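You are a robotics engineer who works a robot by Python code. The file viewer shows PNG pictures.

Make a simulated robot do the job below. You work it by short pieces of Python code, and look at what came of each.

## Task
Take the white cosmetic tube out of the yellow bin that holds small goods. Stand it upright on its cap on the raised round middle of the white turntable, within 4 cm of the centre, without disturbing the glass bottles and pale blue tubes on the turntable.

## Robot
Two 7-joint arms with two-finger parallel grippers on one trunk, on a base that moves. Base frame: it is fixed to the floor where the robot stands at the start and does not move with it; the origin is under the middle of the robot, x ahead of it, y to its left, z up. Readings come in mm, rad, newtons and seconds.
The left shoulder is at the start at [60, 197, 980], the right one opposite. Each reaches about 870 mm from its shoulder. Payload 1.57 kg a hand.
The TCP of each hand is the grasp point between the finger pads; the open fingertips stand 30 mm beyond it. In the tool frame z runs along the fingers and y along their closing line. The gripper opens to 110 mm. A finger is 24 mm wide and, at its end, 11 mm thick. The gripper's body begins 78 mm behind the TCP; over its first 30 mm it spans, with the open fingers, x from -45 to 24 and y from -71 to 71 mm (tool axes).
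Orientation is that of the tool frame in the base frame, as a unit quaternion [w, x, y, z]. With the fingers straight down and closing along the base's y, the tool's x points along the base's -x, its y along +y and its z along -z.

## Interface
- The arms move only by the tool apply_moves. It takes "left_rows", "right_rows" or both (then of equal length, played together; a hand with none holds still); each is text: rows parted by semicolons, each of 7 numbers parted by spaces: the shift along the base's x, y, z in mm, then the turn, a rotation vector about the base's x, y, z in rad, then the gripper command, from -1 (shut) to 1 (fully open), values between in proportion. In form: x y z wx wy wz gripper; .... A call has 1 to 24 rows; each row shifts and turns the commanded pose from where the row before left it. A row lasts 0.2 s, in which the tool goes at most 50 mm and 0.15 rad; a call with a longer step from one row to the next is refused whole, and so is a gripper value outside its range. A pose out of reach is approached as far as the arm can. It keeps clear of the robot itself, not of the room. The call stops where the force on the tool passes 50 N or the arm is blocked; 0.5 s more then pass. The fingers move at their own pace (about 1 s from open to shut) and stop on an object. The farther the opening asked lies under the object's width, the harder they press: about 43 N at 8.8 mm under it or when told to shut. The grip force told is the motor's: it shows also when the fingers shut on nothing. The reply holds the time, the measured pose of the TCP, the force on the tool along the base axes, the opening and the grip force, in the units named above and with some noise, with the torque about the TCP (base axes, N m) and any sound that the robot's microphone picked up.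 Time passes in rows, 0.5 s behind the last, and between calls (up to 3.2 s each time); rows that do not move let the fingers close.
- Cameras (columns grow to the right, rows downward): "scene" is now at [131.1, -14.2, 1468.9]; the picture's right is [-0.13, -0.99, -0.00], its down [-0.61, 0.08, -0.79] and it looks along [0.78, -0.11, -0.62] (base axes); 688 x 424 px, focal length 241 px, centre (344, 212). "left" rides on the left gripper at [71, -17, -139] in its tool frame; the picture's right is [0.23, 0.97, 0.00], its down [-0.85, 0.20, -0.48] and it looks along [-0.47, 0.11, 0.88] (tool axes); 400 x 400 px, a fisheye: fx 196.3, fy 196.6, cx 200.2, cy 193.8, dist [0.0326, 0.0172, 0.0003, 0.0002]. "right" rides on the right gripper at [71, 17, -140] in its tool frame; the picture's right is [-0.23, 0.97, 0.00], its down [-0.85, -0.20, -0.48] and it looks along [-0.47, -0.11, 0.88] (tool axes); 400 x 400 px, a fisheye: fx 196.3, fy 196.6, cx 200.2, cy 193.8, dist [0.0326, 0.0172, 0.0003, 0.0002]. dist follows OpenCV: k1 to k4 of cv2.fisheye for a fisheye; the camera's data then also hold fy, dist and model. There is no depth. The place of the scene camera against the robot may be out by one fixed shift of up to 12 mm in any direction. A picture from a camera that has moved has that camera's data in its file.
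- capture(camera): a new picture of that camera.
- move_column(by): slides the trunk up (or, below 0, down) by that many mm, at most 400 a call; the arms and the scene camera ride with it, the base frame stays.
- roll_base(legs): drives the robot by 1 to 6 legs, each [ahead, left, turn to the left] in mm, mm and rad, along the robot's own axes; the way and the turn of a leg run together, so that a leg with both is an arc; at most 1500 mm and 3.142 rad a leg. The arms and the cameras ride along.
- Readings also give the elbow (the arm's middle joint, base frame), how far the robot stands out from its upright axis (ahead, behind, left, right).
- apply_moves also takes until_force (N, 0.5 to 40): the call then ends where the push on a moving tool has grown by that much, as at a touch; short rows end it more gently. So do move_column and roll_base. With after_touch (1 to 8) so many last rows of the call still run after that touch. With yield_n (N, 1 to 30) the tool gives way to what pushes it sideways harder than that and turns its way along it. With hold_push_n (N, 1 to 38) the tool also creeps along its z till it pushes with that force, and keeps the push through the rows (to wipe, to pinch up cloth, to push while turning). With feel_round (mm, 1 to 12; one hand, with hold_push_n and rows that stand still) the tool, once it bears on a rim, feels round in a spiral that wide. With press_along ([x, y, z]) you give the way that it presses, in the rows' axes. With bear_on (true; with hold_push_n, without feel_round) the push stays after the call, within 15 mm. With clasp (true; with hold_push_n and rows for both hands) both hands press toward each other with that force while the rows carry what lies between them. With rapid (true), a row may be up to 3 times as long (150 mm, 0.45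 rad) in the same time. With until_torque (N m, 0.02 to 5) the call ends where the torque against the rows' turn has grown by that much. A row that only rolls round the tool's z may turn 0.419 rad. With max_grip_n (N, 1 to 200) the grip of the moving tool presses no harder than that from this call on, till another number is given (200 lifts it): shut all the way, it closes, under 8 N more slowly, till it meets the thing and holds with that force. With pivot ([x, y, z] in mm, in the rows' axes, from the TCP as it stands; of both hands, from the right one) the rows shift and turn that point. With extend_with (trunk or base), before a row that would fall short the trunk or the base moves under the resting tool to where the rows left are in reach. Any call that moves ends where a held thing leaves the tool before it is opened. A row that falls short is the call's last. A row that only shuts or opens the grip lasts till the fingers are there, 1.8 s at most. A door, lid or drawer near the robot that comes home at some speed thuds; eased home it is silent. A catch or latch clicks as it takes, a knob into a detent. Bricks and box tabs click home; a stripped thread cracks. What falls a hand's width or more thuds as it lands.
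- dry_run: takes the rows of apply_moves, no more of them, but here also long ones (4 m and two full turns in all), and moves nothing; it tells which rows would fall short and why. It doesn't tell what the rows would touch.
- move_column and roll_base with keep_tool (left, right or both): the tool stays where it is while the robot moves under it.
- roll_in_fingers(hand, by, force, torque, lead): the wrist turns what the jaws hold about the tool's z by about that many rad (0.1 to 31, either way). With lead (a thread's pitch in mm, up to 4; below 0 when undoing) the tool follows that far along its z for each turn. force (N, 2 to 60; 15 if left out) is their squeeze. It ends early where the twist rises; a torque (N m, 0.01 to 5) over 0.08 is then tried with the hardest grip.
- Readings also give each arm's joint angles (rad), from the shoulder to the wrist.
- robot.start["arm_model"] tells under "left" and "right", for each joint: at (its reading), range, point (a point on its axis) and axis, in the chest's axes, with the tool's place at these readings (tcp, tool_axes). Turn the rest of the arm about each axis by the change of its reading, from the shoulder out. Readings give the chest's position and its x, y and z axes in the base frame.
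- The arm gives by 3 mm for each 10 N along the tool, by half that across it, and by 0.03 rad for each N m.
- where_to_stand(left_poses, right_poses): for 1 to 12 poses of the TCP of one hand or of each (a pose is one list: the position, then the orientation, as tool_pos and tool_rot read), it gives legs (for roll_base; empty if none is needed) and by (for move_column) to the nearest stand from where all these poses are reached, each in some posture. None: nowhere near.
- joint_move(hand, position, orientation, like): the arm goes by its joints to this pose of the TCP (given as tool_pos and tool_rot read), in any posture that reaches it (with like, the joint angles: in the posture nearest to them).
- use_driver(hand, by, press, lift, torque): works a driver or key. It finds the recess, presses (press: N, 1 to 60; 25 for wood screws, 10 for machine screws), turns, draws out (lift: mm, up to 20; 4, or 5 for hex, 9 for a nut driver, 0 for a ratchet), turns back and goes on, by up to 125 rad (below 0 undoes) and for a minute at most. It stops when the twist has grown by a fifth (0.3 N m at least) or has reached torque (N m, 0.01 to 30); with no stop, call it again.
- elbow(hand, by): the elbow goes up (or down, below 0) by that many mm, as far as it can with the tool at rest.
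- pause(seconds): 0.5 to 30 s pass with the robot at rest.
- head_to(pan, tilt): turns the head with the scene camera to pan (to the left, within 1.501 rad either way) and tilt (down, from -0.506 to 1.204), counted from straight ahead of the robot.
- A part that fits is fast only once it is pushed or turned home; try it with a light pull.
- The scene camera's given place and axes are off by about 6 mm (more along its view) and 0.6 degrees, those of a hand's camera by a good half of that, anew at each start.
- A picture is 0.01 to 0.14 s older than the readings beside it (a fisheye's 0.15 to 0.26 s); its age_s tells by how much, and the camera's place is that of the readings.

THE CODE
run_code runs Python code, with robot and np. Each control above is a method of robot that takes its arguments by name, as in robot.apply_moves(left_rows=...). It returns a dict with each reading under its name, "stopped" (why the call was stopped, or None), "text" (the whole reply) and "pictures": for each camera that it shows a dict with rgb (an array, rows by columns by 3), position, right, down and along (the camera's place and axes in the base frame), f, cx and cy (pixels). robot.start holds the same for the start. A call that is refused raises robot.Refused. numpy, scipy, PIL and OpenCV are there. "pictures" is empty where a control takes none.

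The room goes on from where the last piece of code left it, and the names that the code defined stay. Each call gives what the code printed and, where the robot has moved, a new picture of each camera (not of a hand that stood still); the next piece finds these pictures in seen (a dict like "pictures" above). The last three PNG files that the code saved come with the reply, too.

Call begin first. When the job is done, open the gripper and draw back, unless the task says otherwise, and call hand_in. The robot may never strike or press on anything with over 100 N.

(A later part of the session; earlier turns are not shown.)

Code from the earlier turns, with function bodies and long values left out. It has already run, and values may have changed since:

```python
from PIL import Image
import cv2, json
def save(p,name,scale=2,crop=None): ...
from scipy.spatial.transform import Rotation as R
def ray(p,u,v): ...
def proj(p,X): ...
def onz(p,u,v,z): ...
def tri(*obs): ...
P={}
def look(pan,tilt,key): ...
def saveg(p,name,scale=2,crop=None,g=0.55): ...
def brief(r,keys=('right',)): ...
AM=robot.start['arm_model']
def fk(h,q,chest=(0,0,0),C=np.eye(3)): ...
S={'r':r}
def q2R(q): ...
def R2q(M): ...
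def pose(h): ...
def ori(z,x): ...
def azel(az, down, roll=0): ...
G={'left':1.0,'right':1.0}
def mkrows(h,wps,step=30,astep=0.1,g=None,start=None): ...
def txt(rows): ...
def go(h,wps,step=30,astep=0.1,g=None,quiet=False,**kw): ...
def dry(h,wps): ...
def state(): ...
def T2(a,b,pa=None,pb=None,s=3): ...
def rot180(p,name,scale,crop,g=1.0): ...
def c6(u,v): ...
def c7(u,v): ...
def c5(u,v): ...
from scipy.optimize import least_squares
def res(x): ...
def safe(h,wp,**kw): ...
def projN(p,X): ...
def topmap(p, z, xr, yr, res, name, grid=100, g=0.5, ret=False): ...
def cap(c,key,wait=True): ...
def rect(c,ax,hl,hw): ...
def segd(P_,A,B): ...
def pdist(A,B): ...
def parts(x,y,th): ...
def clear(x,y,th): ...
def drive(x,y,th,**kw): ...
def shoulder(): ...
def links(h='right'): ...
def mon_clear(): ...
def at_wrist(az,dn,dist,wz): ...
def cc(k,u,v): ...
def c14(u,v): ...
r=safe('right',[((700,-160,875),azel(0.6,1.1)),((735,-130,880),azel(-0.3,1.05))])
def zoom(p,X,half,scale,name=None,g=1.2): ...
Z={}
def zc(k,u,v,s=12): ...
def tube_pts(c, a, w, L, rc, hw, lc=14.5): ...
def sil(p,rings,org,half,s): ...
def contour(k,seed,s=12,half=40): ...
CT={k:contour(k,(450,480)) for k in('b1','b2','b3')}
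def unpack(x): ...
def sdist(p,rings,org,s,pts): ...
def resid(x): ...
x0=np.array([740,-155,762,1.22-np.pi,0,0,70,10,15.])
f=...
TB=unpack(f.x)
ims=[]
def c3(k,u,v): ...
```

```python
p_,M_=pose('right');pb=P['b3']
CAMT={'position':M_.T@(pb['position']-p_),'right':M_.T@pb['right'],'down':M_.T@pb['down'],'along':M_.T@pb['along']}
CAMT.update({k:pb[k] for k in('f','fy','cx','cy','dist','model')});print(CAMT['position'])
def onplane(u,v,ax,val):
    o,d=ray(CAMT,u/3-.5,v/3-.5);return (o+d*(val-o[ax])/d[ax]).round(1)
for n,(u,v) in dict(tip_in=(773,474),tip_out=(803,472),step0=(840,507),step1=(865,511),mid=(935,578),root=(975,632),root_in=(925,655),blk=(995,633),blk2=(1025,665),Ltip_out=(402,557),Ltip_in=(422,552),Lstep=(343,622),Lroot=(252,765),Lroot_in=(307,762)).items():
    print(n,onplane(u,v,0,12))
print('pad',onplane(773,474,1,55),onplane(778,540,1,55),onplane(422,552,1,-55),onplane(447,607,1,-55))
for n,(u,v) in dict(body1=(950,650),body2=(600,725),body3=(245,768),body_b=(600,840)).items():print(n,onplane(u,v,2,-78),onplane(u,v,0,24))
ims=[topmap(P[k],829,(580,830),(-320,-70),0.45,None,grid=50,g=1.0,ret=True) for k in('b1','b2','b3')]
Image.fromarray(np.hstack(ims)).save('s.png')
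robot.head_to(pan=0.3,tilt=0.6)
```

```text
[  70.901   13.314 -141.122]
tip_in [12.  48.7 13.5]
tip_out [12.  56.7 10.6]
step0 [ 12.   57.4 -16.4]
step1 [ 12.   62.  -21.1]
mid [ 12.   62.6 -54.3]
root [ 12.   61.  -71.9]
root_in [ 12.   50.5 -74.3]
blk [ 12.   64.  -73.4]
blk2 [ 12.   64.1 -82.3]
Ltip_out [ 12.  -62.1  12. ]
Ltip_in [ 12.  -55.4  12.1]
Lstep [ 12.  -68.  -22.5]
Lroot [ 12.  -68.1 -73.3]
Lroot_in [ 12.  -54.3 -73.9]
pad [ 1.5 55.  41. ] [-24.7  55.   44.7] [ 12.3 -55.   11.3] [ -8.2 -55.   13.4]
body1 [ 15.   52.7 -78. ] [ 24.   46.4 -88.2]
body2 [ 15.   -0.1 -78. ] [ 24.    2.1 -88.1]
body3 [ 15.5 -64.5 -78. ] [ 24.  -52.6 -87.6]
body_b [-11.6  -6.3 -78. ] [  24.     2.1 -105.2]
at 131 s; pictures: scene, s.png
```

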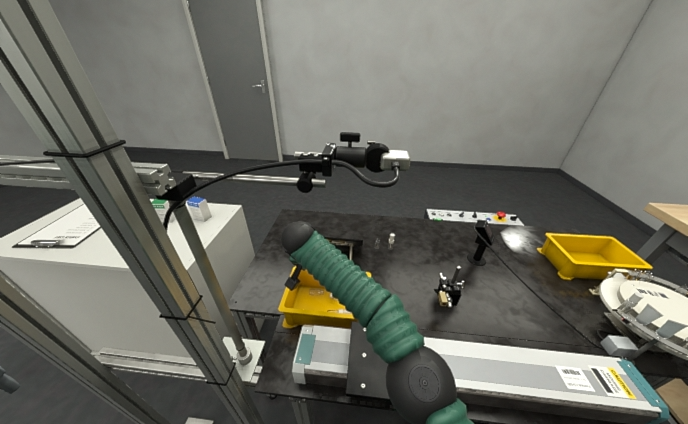

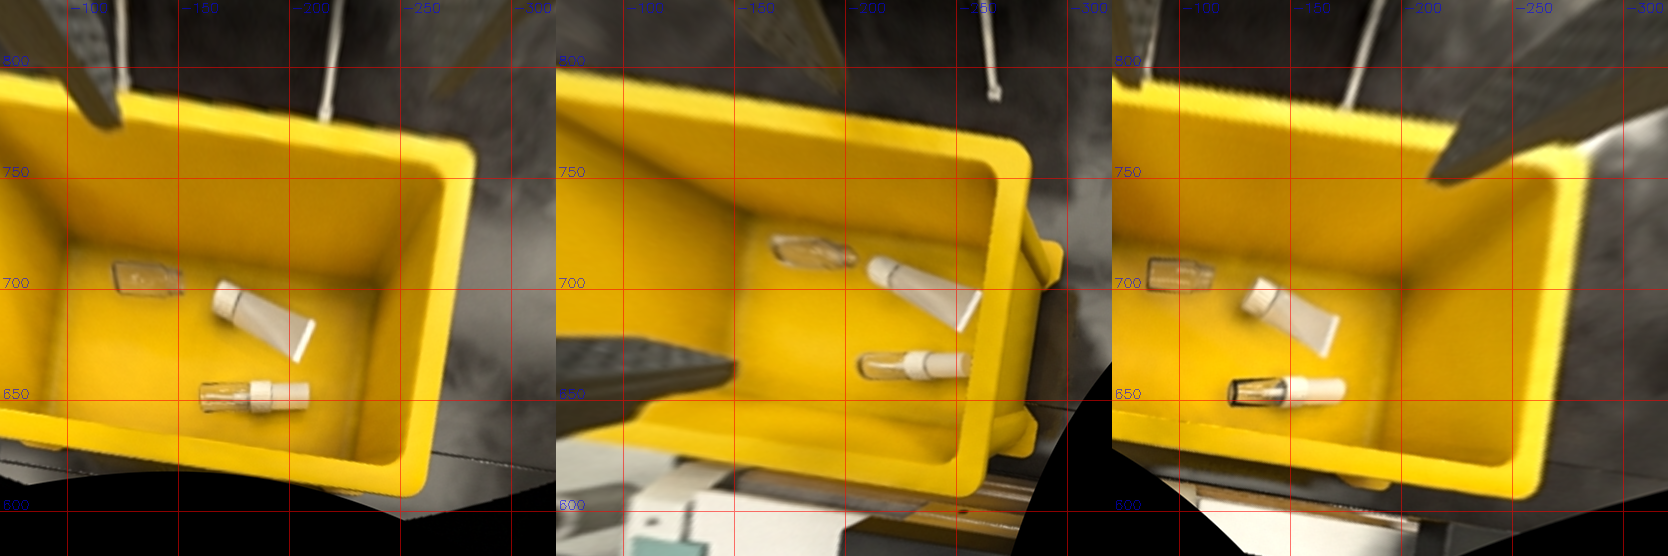

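```python
def cap(c,key,wait=True):
    if wait: state()
    P[key]=robot.capture(camera=c)['pictures'][c]
    if c!='scene': P[key]['tool']=pose(c)
    return P[key]
def camtool(p):
    p_,M_=p['tool'];d={'position':M_.T@(p['position']-p_),'right':M_.T@p['right'],'down':M_.T@p['down'],'along':M_.T@p['along']}
    d.update({k:p[k] for k in('f','fy','cx','cy','dist','model','rgb')});return d
AZ=1.133;LEAN=np.radians(27);Mg=azel(AZ,np.pi/2-LEAN)
r=safe('right',[((715,-170,880),azel(0.5,1.1)),((705,-215,875),Mg)])
for i in range(4):
    c=camtool(cap('right','k0'));print(c['position'],c['along'],P['k0']['tool'][0],P['k0']['position'])
def grip(h,g,n=6,**kw):
    G[h]=g;r=robot.apply_moves(**{h+'_rows':txt([[0]*6+[g]]*n)},**kw);S['r']=r;return r
r=grip('right',38/55-1);print(r['right_opening']);cap('right','k1')
r=grip('right',-0.9);print(r['right_opening']);cap('right','k2')
for k in('k0','k1','k2'): rot180(P[k],k+'.png',5,(90,90,330,290),0.7)
```

```text
stopped None clock 134.0
right [705.1, -215.5, 878.1] [0.198, -0.524, 0.819, 0.125] F [0.3, -0.2, 0.1] T [0.05, -0.01, -0.01] open 110.0 0.1 
  q [0.033, 1.358, 1.782, 0.876, -1.265, 1.477, -0.604] elb [382.1, -431.8, 1003.6]
base [106.2, -138.7, -0.361] chest [103.3, -138.1, 929.8] out [661.0, 325.0, 579.0, 289.0]
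[  74.907   15.601 -140.04 ] [-0.466 -0.108  0.878] [ 705.1 -215.2  878.2] [ 635.9 -326.7  969. ]
[  74.907   15.601 -140.04 ] [-0.466 -0.108  0.878] [ 705.1 -215.2  878.2] [ 635.9 -326.7  969. ]
[  74.907   15.601 -140.04 ] [-0.466 -0.108  0.878] [ 705.1 -215.2  878.2] [ 635.9 -326.7  969. ]
[  74.907   15.601 -140.04 ] [-0.466 -0.108  0.878] [ 705.1 -215.2  878.2] [ 635.9 -326.7  969. ]
38.6
4.8
at 141 s; pictures: scene, right, k0.png, k1.png, k2.png
```

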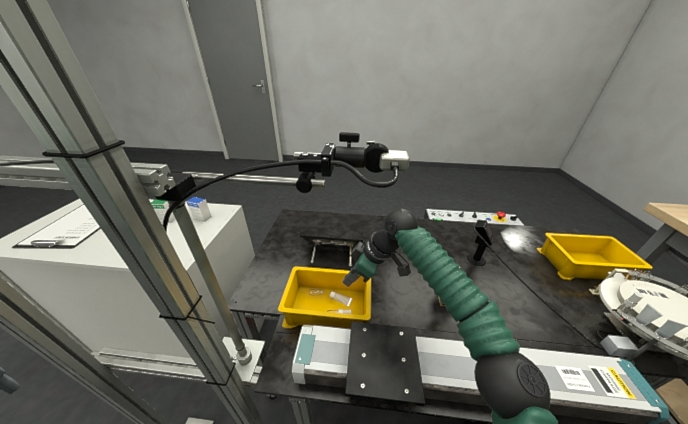

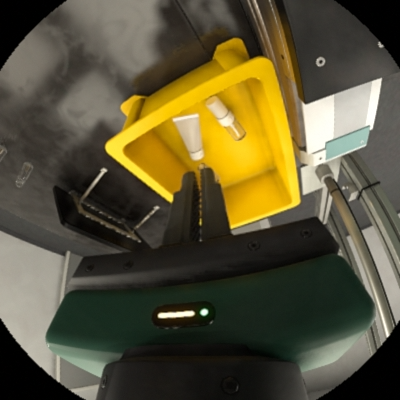

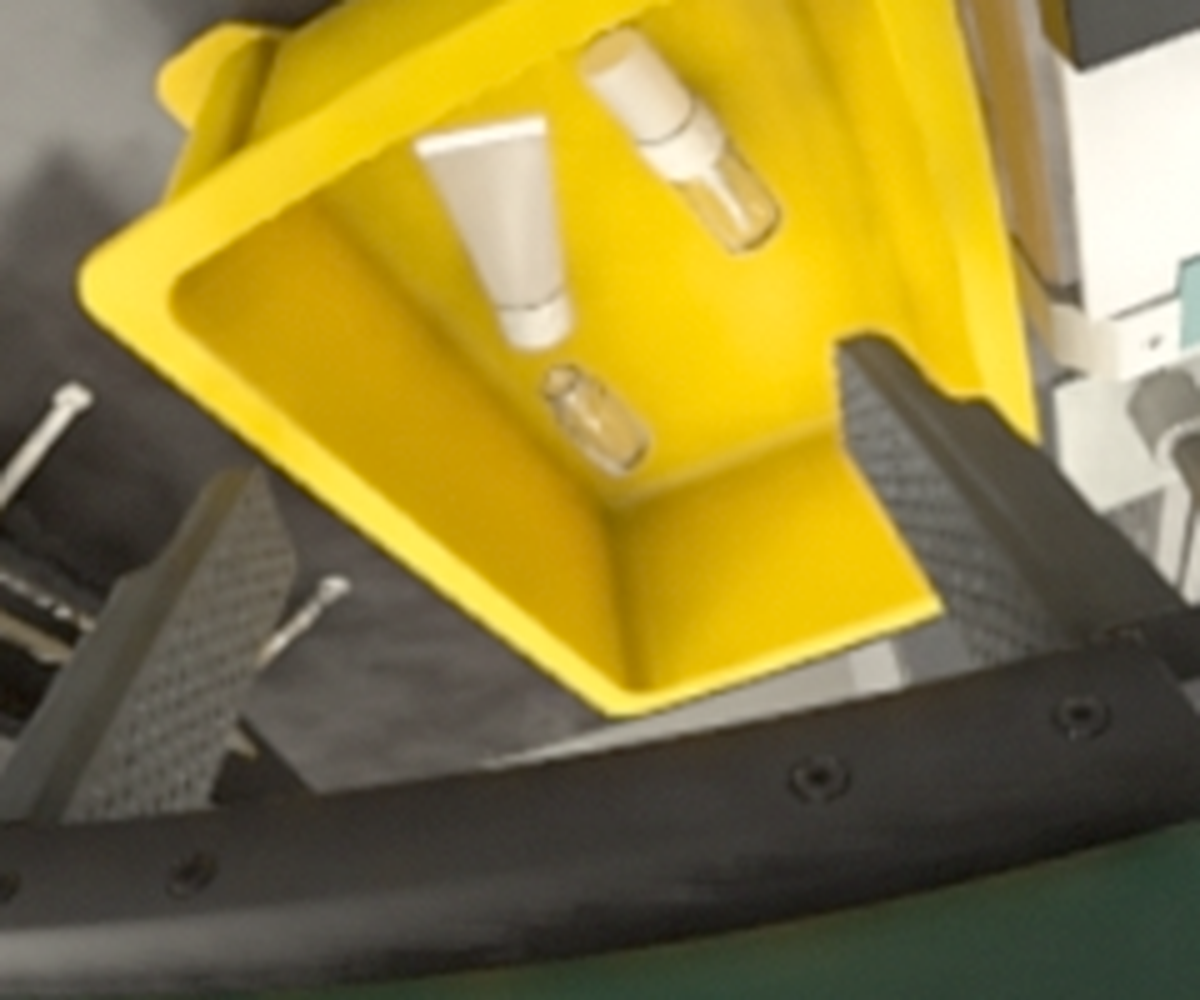

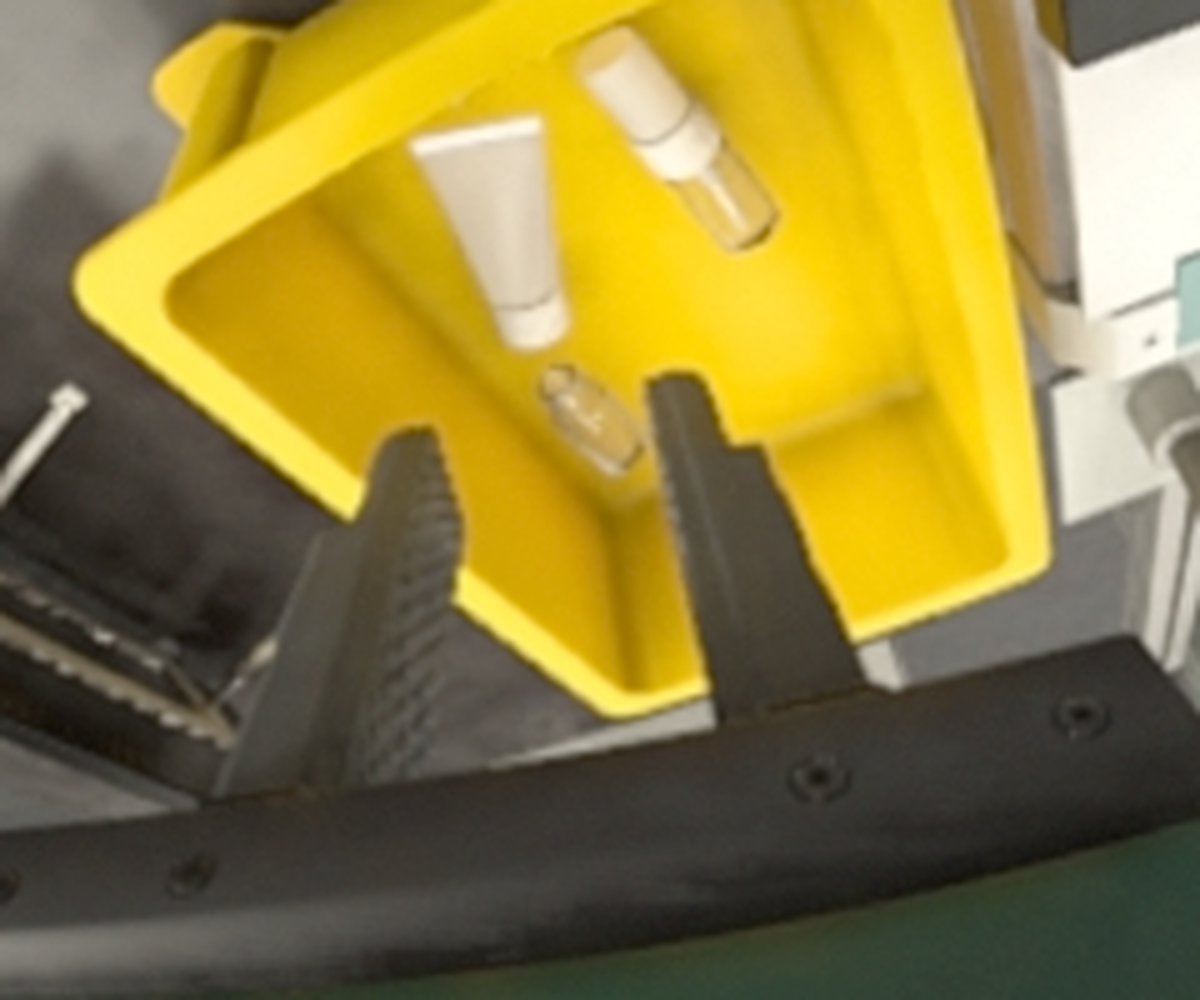

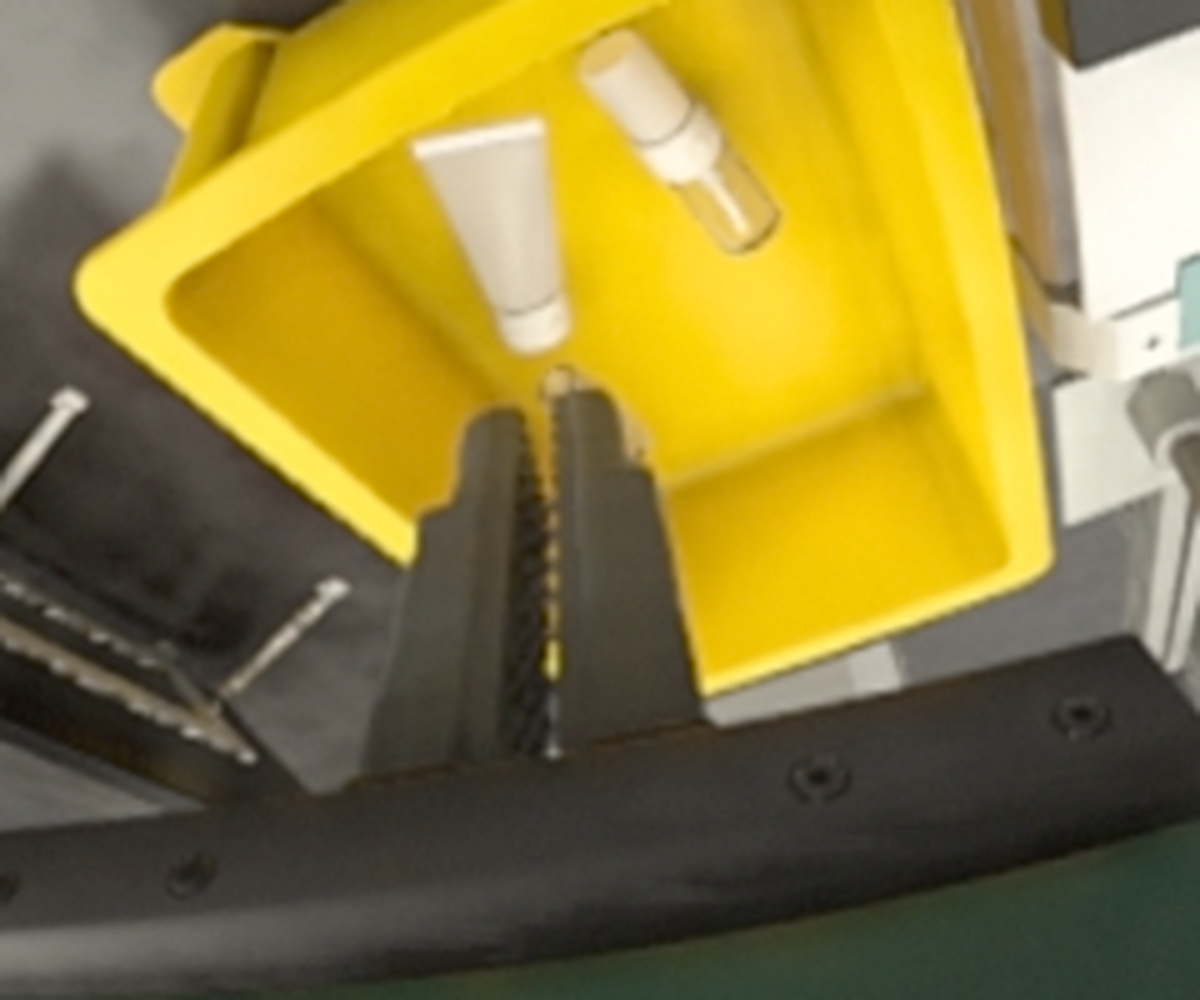

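```python
CT0=camtool(P['k0']);CT0['position']=np.array([71,17,-140.]);print(CT0['right'],CT0['down'],CT0['along'])
def ftri(obs,sgn):
    L=[]
    for op,(u,v) in obs:
        c=dict(CT0);c['position']=CT0['position']-np.array([0,sgn*op/2,0]);L.append((c,90+u/5-.5,90+v/5-.5))
    return tri(*L)
print('R tip inner',ftri([(110,(835,343)),(38.6,(647,377)),(4.8,(555,398))],1))
print('L tip inner',ftri([(110,(255,466)),(38.6,(437,430)),(4.8,(521,410))],-1))
print('R tip outer',ftri([(110,(880,335)),(38.6,(697,372)),(4.8,(605,391))],1))
print('L tip outer',ftri([(110,(218,476)),(38.6,(388,438)),(4.8,(470,418))],-1))
print('R step',ftri([(110,(988,400)),(38.6,(765,447)),(4.8,(648,470))],1))
print('L step',ftri([(110,(120,580)),(38.6,(318,538)),(4.8,(418,518))],-1))
print('L far corner',ftri([(110,(297,570)),(38.6,(465,535))],-1))
for k in('k0','k1','k2'):
    print(k,camtool(P[k])['position'],[ (proj(P[k],X)-90+.5)*5 for X in (TB[0]+TB[1]*TB[3]+TB[2]*16.2,TB[0]+TB[1]*TB[3]-TB[2]*16.2,TB[0])])
```

```text
[-0.227  0.974 -0.   ] [-0.855 -0.199 -0.479] [-0.466 -0.108  0.878]
R tip inner (array([ 6.7,  0. , 27.9]), [0.4, 0.4, 0.1])
L tip inner (array([ 7.8, -0.8, 23.9]), [0.7, 0.7, 0.6])
R tip outer (array([ 5.5,  9.3, 29.5]), [0.2, 0.3, 0.1])
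L tip outer (array([  6.3, -11.2,  28.4]), [0.2, 0.4, 0.4])
R step (array([  7.4,  14.3, -10.5]), [0.2, 0.4, 0.2])
L step (array([  8.2, -15.7, -11.6]), [0.1, 0.3, 0.4])
L far corner (array([-15.5,  -1.2,  24.7]), [0.2, 0.2])
k0 [  74.907   15.601 -140.04 ] [array([419.1  , 136.952]), array([545.449, 113.579]), array([539.962, 324.926])]
k1 [  72.301   17.205 -140.678] [array([408.466, 132.33 ]), array([534.675, 108.324]), array([530.693, 321.083])]
k2 [  71.916   17.969 -141.49 ] [array([409.901, 134.468]), array([536.328, 110.444]), array([532.102, 323.309])]
at 141 s; pictures: none, as the robot has not moved
```

```python
MOUNT=np.array([71,17,-140.]);RC=np.c_[CT0['right'],CT0['down'],CT0['along']]
def ctframe(p):
    Rw=np.c_[p['right'],p['down'],p['along']];Mw=Rw@np.linalg.inv(RC);Mw=R.from_matrix(Mw).as_matrix()
    return p['position']-Mw@MOUNT,Mw
foot=TB[0]+TB[1]*44;foot[2]=753
Pg=foot-Mg@np.array([8,-0.6,28.5]);print('grasp TCP',Pg)
grip('right',38/55-1,5)
r=safe('right',[(Pg-Mg[:,2]*75+[0,0,10],Mg),(Pg-Mg[:,2]*40,Mg)],step=12)
def overlay(p,name,T=None,half=60,s=8,X=None):
    T=T or TB
    im,org=zoom(p,T[0]+T[1]*35 if X is None else X,half,s,g=0.9);im=np.array(im)
    m=sil(p,tube_pts(*T),org,half,s);cv2.drawContours(im,cv2.findContours(m,cv2.RETR_EXTERNAL,cv2.CHAIN_APPROX_NONE)[0],-1,(0,0,255),1)
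    Image.fromarray(im).save(name);return org
p=cap('right','g1');o,Mw=ctframe(p);print('ct',o,'tool',p['tool'][0])
print('cap, crimp in ct frame',Mw.T@(TB[0]-o),Mw.T@(TB[0]+TB[1]*TB[3]-o))
print(overlay(p,'s.png'))
```

```text
grasp TCP [ 718.575 -202.373  782.026]
stopped None clock 144.1
right [711.3, -219.3, 816.0] [0.197, -0.524, 0.82, 0.124] F [0.1, -0.4, 0.1] T [0.01, -0.03, 0.0] open 37.9 0.0 
  q [0.063, 1.466, 1.768, 0.946, -1.337, 1.4, -0.604] elb [383.5, -437.4, 968.4]
base [106.1, -138.7, -0.361] chest [104.4, -139.7, 927.6] out [652.0, 325.0, 579.0, 289.0]
ct [ 708.957 -221.45   815.563] tool [ 711.2 -219.4  816.2]
cap, crimp in ct frame [-38.874  -1.4    80.393] [23.167 -1.157 54.782]
(139, 107)
at 145 s; pictures: scene, right, s.png
```

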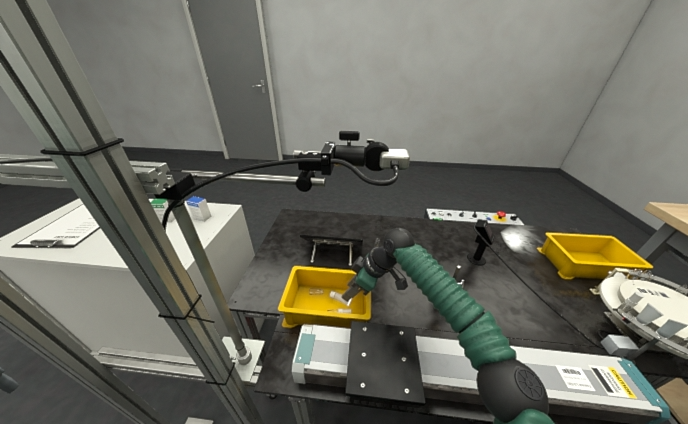

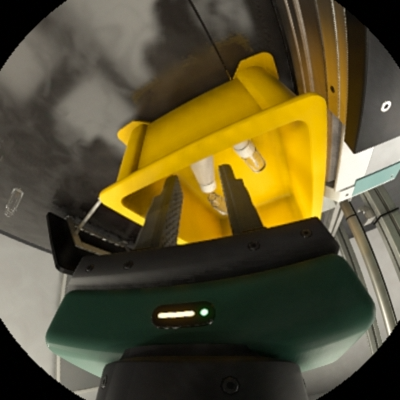

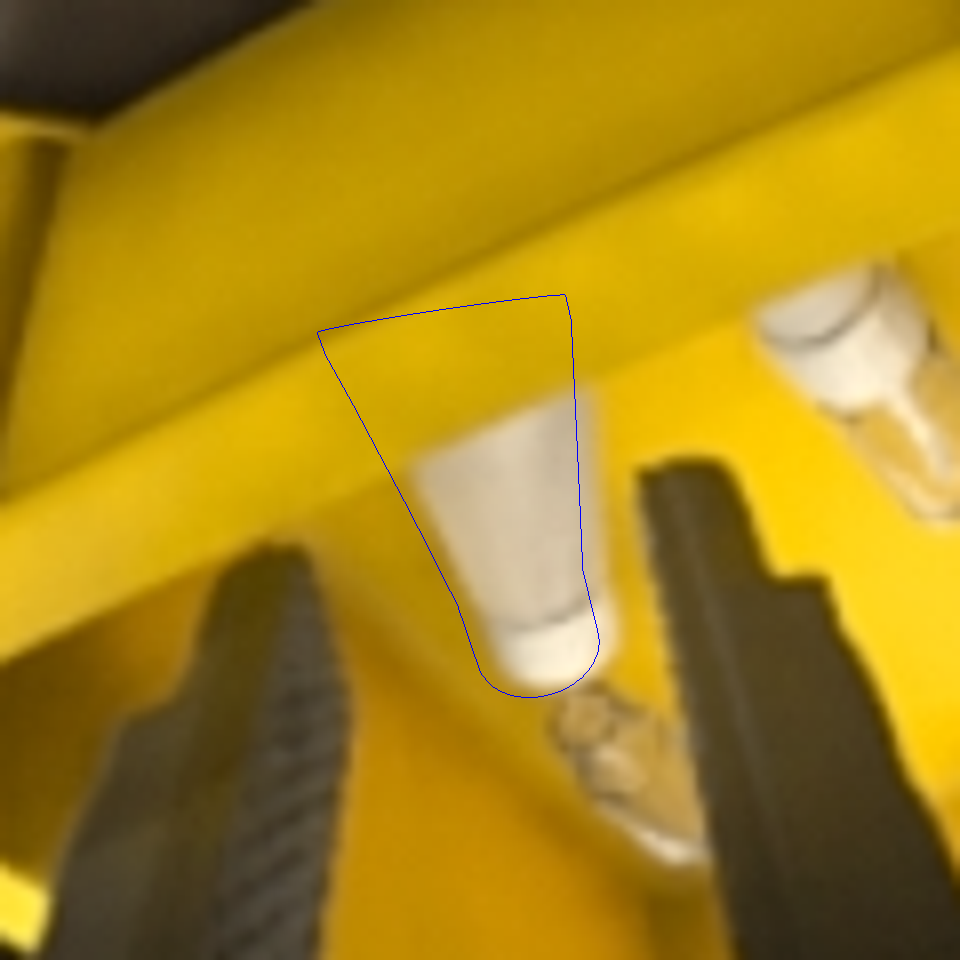

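```python
def rel(h,d,n,w=(0,0,0),g=None,extra=0,**kw):
    if g is not None:G[h]=g
    rows=[list(np.array(d,float)/n)+list(np.array(w,float)/n)+[G[h]]]*n+[[0]*6+[G[h]]]*extra
    r=robot.apply_moves(**{h+'_rows':txt(rows)},**kw);S['r']=r;return r
r=rel('right',Mg[:,1]*1.7,1)
r=rel('right',Mg[:,2]*30,8,until_force=3);brief(r)
if not r['stopped']:
    r=rel('right',Mg[:,2]*5+[0,0,-10],15,until_force=2.5);brief(r)
p=cap('right','g2');print(S['r']['right_force'],'ct',ctframe(p)[0],p['tool'][0]);overlay(p,'s.png')
```

```text
stopped None clock 147.1
right [715.8, -207.6, 789.0] [0.197, -0.524, 0.819, 0.125] F [-0.9, 0.0, 0.5] T [0.04, 0.01, -0.01] open 37.9 0.0 
  q [0.038, 1.497, 1.731, 0.939, -1.346, 1.349, -0.604] elb [389.7, -435.9, 955.1]
base [106.1, -138.7, -0.361] chest [104.3, -139.7, 927.7] out [652.0, 325.0, 579.0, 289.0]
stopped stopped in row 15 (right hand): the force on the tool changed by as much as was asked; the commanded pose now lies on the row's line, as far along as the tool got clock 150.8
right [716.4, -204.7, 776.9] [0.197, -0.524, 0.82, 0.124] F [0.0, 1.2, 1.3] T [0.03, 0.01, 0.03] open 37.9 0.0 
  q [0.038, 1.515, 1.712, 0.948, -1.349, 1.323, -0.604] elb [386.4, -435.3, 951.3]
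base [106.1, -138.7, -0.361] chest [104.2, -139.7, 927.7] out [652.0, 325.0, 579.0, 289.0]
[-1.0, 0.4, -0.9] ct [ 716.514 -207.683  776.215] [ 716.4 -204.7  777. ]
at 151 s; pictures: scene, right, s.png
```

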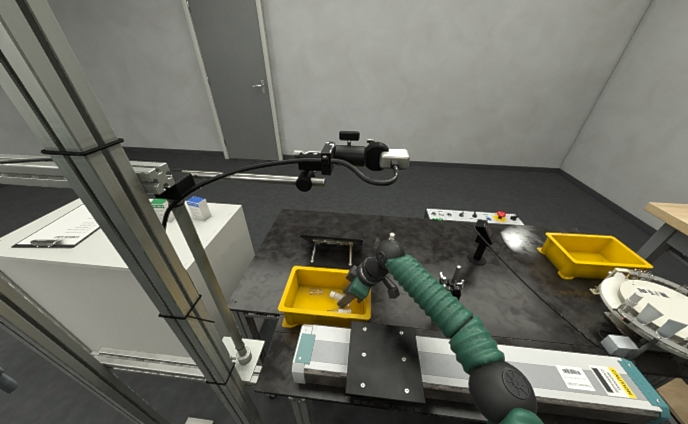

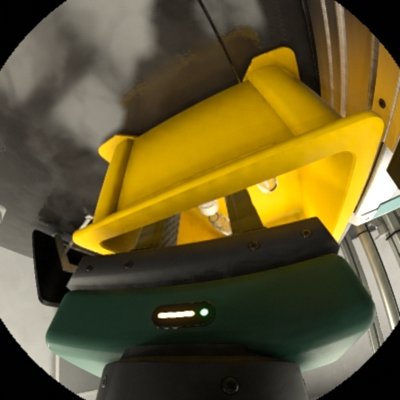

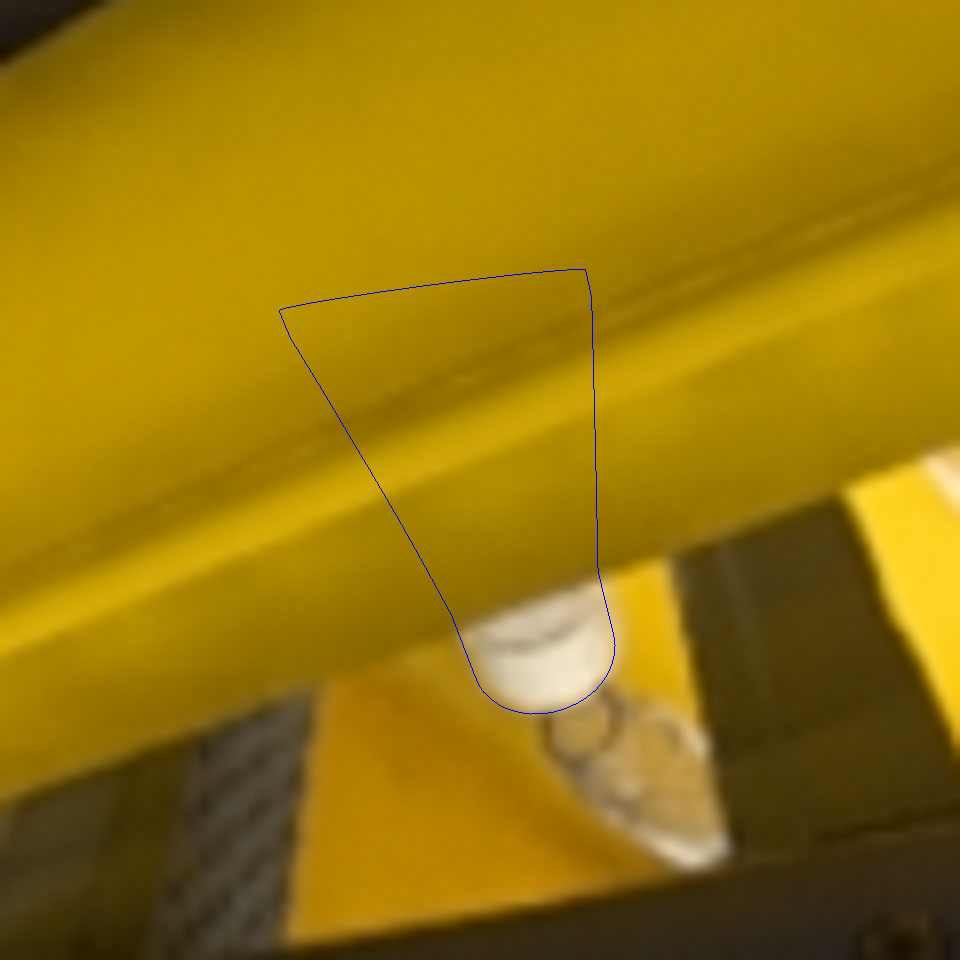

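```python
r=rel('right',[0,0,1.5],1)
r=grip('right',-1,8,max_grip_n=10);brief(r)
p=cap('right','g3');print(S['r']['right_force'],S['r']['right_opening'],S['r']['right_gripper_force'],'ct',ctframe(p)[0],p['tool'][0]);overlay(p,'s.png')
```

```text
stopped None clock 154.4
right [717.1, -205.4, 777.3] [0.197, -0.523, 0.82, 0.128] F [0.6, -0.4, 0.0] T [0.01, 0.0, 0.0] open 29.5 10.0 
  q [0.035, 1.515, 1.714, 0.935, -1.34, 1.328, -0.613] elb [390.2, -437.3, 949.4]
base [106.1, -138.7, -0.361] chest [104.2, -139.7, 927.7] out [653.0, 325.0, 579.0, 289.0]
[-0.4, -0.1, -0.2] 29.5 10.4 ct [ 715.67  -208.133  777.41 ] [ 717.1 -205.4  777.3]
at 155 s; pictures: scene, right, s.png
```

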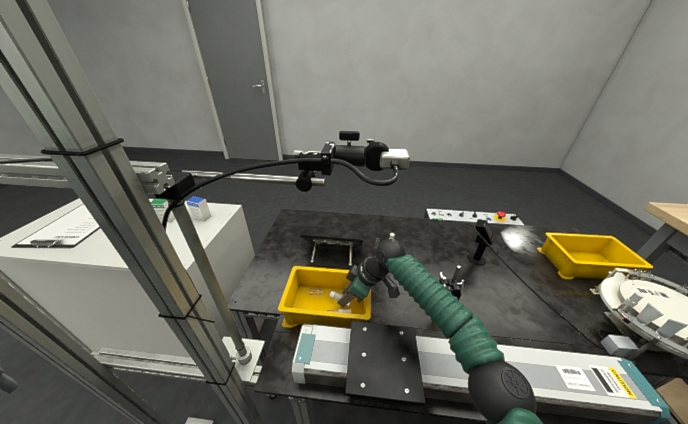

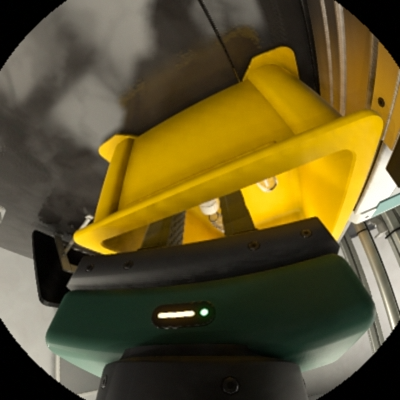

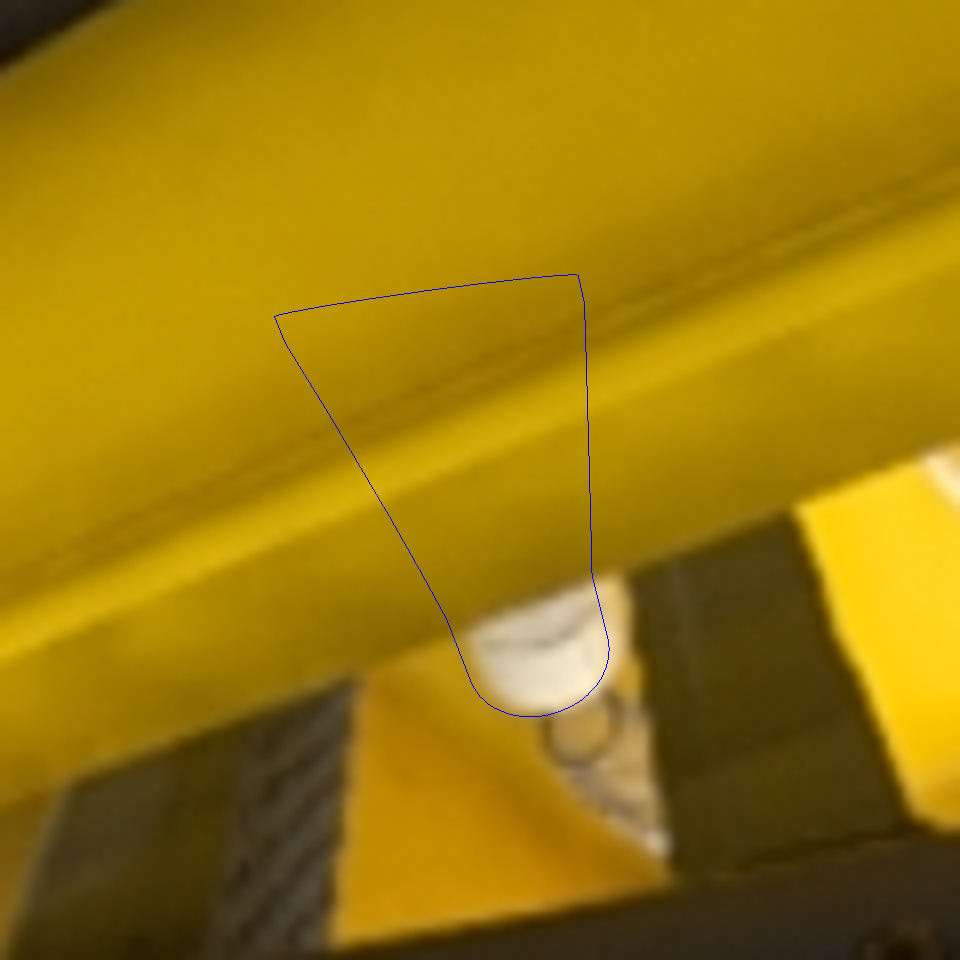

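```python
o3,M3=ctframe(P['g3'])
TH=(M3.T@(TB[0]-o3),M3.T@TB[1],M3.T@TB[2])+TB[3:];print('tube in hand',TH)
r=rel('right',[0,0,20],5);print(r['stopped'],r['right_opening'])
r=rel('right',[-10,0,90],10);brief(r)
def tube_world(p,T=None):
    T=T or TH;o,Mw=ctframe(p);return (o+Mw@T[0],Mw@T[1],Mw@T[2])+tuple(T[3:])
p=cap('right','g4');overlay(p,'s.png',tube_world(p))
```

```text
tube in hand (array([-42.709,  -1.033,  39.757]), array([ 0.923,  0.004, -0.385]), array([ 0.05 , -0.993,  0.11 ]), np.float64(67.11962204442243), np.float64(9.7605750963877), np.float64(16.22411646544764))
None 29.5
stopped None clock 159.0
right [706.8, -205.8, 886.9] [0.197, -0.523, 0.82, 0.128] F [1.3, 0.2, -0.5] T [0.03, -0.03, -0.04] open 29.5 10.1 
  q [-0.021, 1.328, 1.77, 0.803, -1.248, 1.496, -0.613] elb [382.5, -410.3, 1011.2]
base [106.1, -138.7, -0.361] chest [104.2, -139.6, 927.2] out [643.0, 325.0, 579.0, 289.0]
at 159 s; pictures: scene, right, s.png
```

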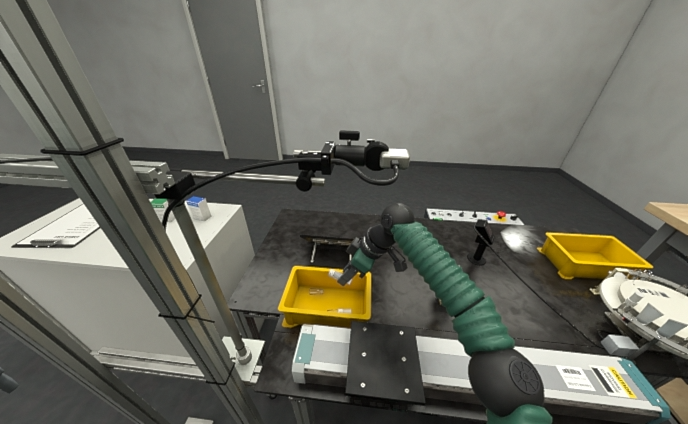

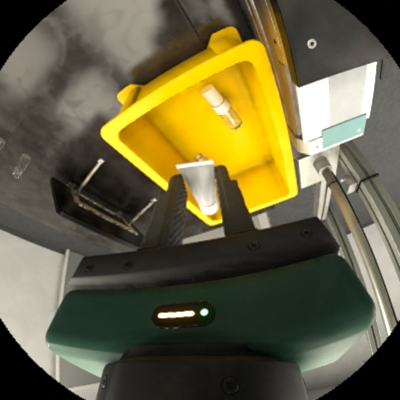

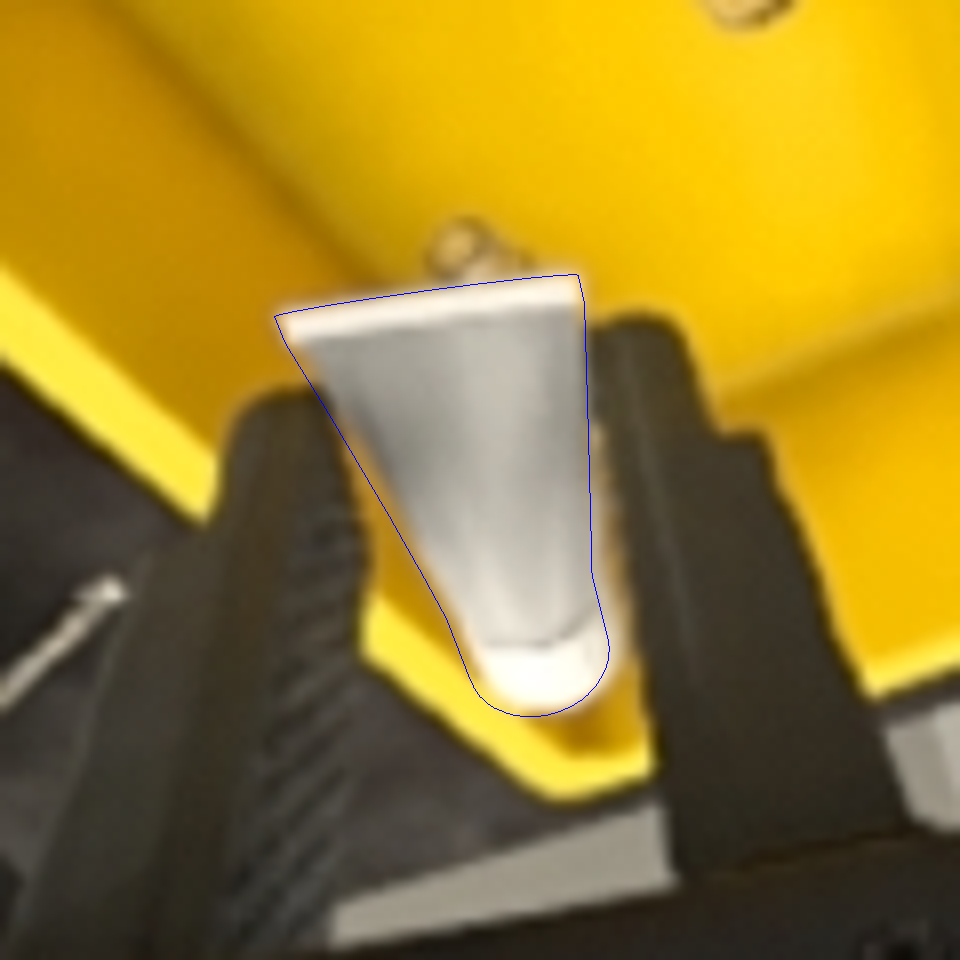

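```python
def stand_pose(xyz,az,T=None,roll=np.pi):
    T=T or TH
    M0=azel(az,0.39,roll);a=M0@T[1];w=np.cross(a,[0,0,1]);s=np.linalg.norm(w)
    M=R.from_rotvec(w/s*np.arctan2(s,a[2])).as_matrix()@M0
    return np.array(xyz,float)-M@T[0],M
def ik(p,M,q0,chest=None,h='right'):
    r=S['r'];C=np.array(r['chest axes']).T;ch=np.array(r['chest position']) if chest is None else chest
    lo,hi=np.array(AM[h]['range']).T
    def f(q):
        L,Mt=fk(h,q,ch,C);return np.r_[L[7]-p,300*R.from_matrix(Mt@M.T).as_rotvec(),0.5*(q-q0)]
    s=least_squares(f,np.clip(q0,lo+.02,hi-.02),bounds=(lo+.01,hi-.01));L,_=fk(h,s.x,ch,C)
    return s.x,np.linalg.norm(s.fun[:6]),L
r=safe('right',[((620,-270,930),None)],step=15)
r=robot.move_column(by=-75,keep_tool='right');S['r']=r;brief(r)
for xy in [(540,-285)]:
  for az in (-1.2,-0.9,-0.6,-0.3,0.0,0.4,0.8):
    p_,M_=stand_pose((*xy,838+60),az)
    rr=robot.dry_run(right_rows=txt(mkrows('right',[(p_,M_)],4000,10)))
    print(xy,az,p_.round(),rr['text'][:200])
```

```text
stopped None clock 161.5
right [617.8, -270.7, 931.5] [0.198, -0.522, 0.82, 0.127] F [-0.1, -0.1, -0.2] T [0.02, 0.01, 0.03] open 29.5 9.8 
  q [0.386, 1.292, 1.911, 1.335, -1.155, 1.525, -0.424] elb [325.2, -522.5, 1026.0]
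base [106.1, -138.7, -0.359] chest [104.2, -139.0, 927.4] out [584.0, 326.0, 579.0, 350.0]
stopped None clock 163.2
right [619.7, -270.2, 931.4] [0.197, -0.523, 0.82, 0.128] F [-0.2, 0.2, 0.0] T [0.0, 0.02, 0.01] open 29.5 9.7 
  q [0.286, 1.173, 1.97, 1.098, -1.115, 1.676, -0.473] elb [334.2, -490.6, 989.7]
base [106.1, -138.7, -0.361] chest [103.1, -139.5, 853.9] out [585.0, 326.0, 579.0, 320.0]
(540, -285) -1.2 [ 532. -266.  953.] every row is in reach
(540, -285) -0.9 [ 527. -270.  953.] every row is in reach
(540, -285) -0.6 [ 523. -274.  953.] every row is in reach
(540, -285) -0.3 [ 520. -280.  953.] every row is in reach
(540, -285) 0.0 [ 520. -286.  953.] every row is in reach
(540, -285) 0.4 [ 522. -294.  953.] every row is in reach
(540, -285) 0.8 [ 526. -300.  953.] every row is in reach
at 163 s; pictures: scene, right, left
```

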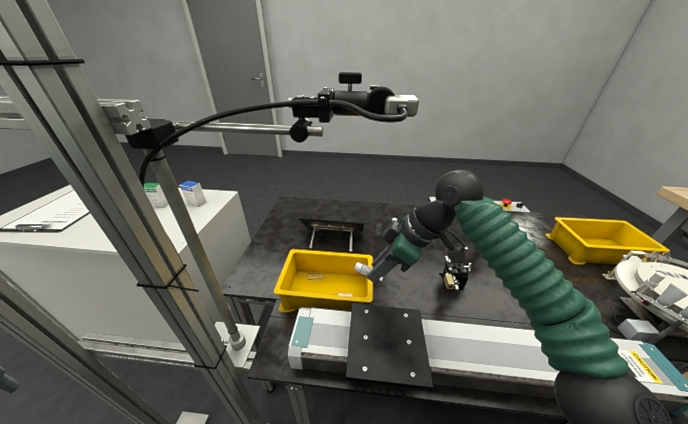

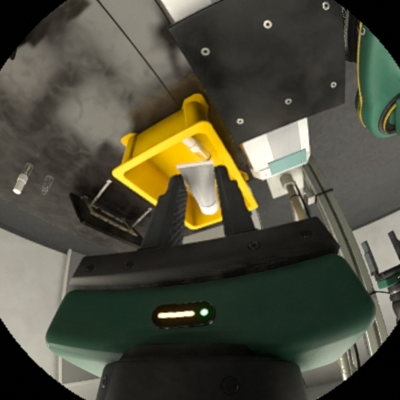

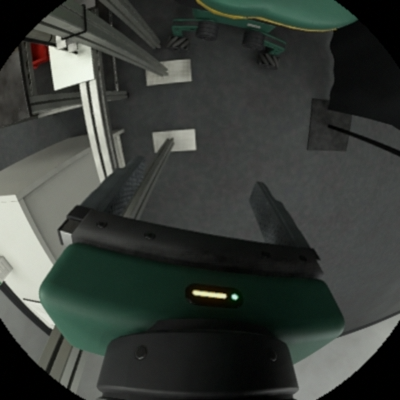

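```python
def simulate(wps,n=8,h='right'):
    p,M=pose(h);q=np.array(S['r'][h+'_joint angles'])
    for p2,M2 in wps:
        w=R.from_matrix(M2@M.T).as_rotvec()
        for s in np.linspace(0,1,n+1)[1:]:
            Ms=R.from_rotvec(w*s).as_matrix()@M;ps=p+(p2-p)*s
            q,e,L=ik(ps,Ms,q)
            corners=np.array([[x,y,z] for x in(-45,24) for y in(-80,80) for z in(-78,-150)]+[[100,17,-150],[-43,0,40],[0,0,30]])@Ms.T+ps
            print(round(s,2),'q',q.round(2),'e',round(e,1),'elb',L[3].round(),'wr',L[5].round(),'low',corners[:,2].min().round())
        p,M=p2,M2
AZS=-0.3;SPOT=np.array([535,-287,838.])
wp=[stand_pose(SPOT+[0,0,60],AZS)]
simulate(wp)
```

```text
0.12 q [ 0.27  1.11  1.94  1.16 -1.19  1.72 -0.62] e 0.0 elb [ 327. -479. 1006.] wr [ 553. -334. 1163.] low 906.0
0.25 q [ 0.28  1.05  1.92  1.28 -1.26  1.75 -0.74] e 0.0 elb [ 318. -476. 1021.] wr [ 526. -297. 1169.] low 903.0
0.38 q [ 0.31  0.99  1.92  1.42 -1.34  1.75 -0.85] e 0.0 elb [ 307. -477. 1036.] wr [ 492. -263. 1165.] low 898.0
0.5 q [ 0.36  0.94  1.93  1.59 -1.43  1.74 -0.95] e 0.0 elb [ 293. -480. 1048.] wr [ 455. -235. 1153.] low 894.0
0.62 q [ 0.41  0.9   1.95  1.77 -1.52  1.73 -1.05] e 0.0 elb [ 279. -485. 1059.] wr [ 415. -215. 1133.] low 891.0
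0.75 q [ 0.48  0.87  1.99  1.95 -1.62  1.7  -1.14] e 0.0 elb [ 264. -492. 1067.] wr [ 374. -204. 1107.] low 891.0
0.88 q [ 0.56  0.85  2.04  2.14 -1.74  1.67 -1.24] e 0.0 elb [ 248. -503. 1072.] wr [ 336. -204. 1077.] low 893.0
1.0 q [ 0.66  0.85  2.09  2.32 -1.88  1.64 -1.36] e 0.0 elb [ 230. -517. 1073.] wr [ 301. -215. 1046.] low 898.0
at 163 s; pictures: none, as the robot has not moved
```

```python
r=rel('right',[0,0,-10],2)
r=safe('right',[stand_pose(SPOT+[0,0,55],AZS)],step=12,astep=0.09)
robot.head_to(pan=0.05,tilt=0.95)
p=cap('right','h1');overlay(p,'s.png',tube_world(p))
ps=cap('scene','h1s',False);overlay(ps,'s2.png',tube_world(p),half=70,s=7)
print(tube_world(p))
```

```text
stopped None clock 169.9
right [513.7, -281.8, 948.8] [0.083, 0.822, -0.123, 0.55] F [0.1, -0.5, 0.2] T [-0.04, -0.03, -0.01] open 29.5 9.7 
  q [0.709, 0.791, 2.1, 2.328, -1.85, 1.574, -1.328] elb [214.7, -515.8, 1082.5]
base [106.1, -138.7, -0.361] chest [103.4, -138.6, 850.9] out [469.0, 326.0, 579.0, 367.0]
(array([ 532.998, -288.645,  894.362]), array([-0.003, -0.002,  1.   ]), array([0.409, 0.913, 0.003]), np.float64(67.11962204442243), np.float64(9.7605750963877), np.float64(16.22411646544764))
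at 172 s; pictures: scene, right, s.png, s2.png
```

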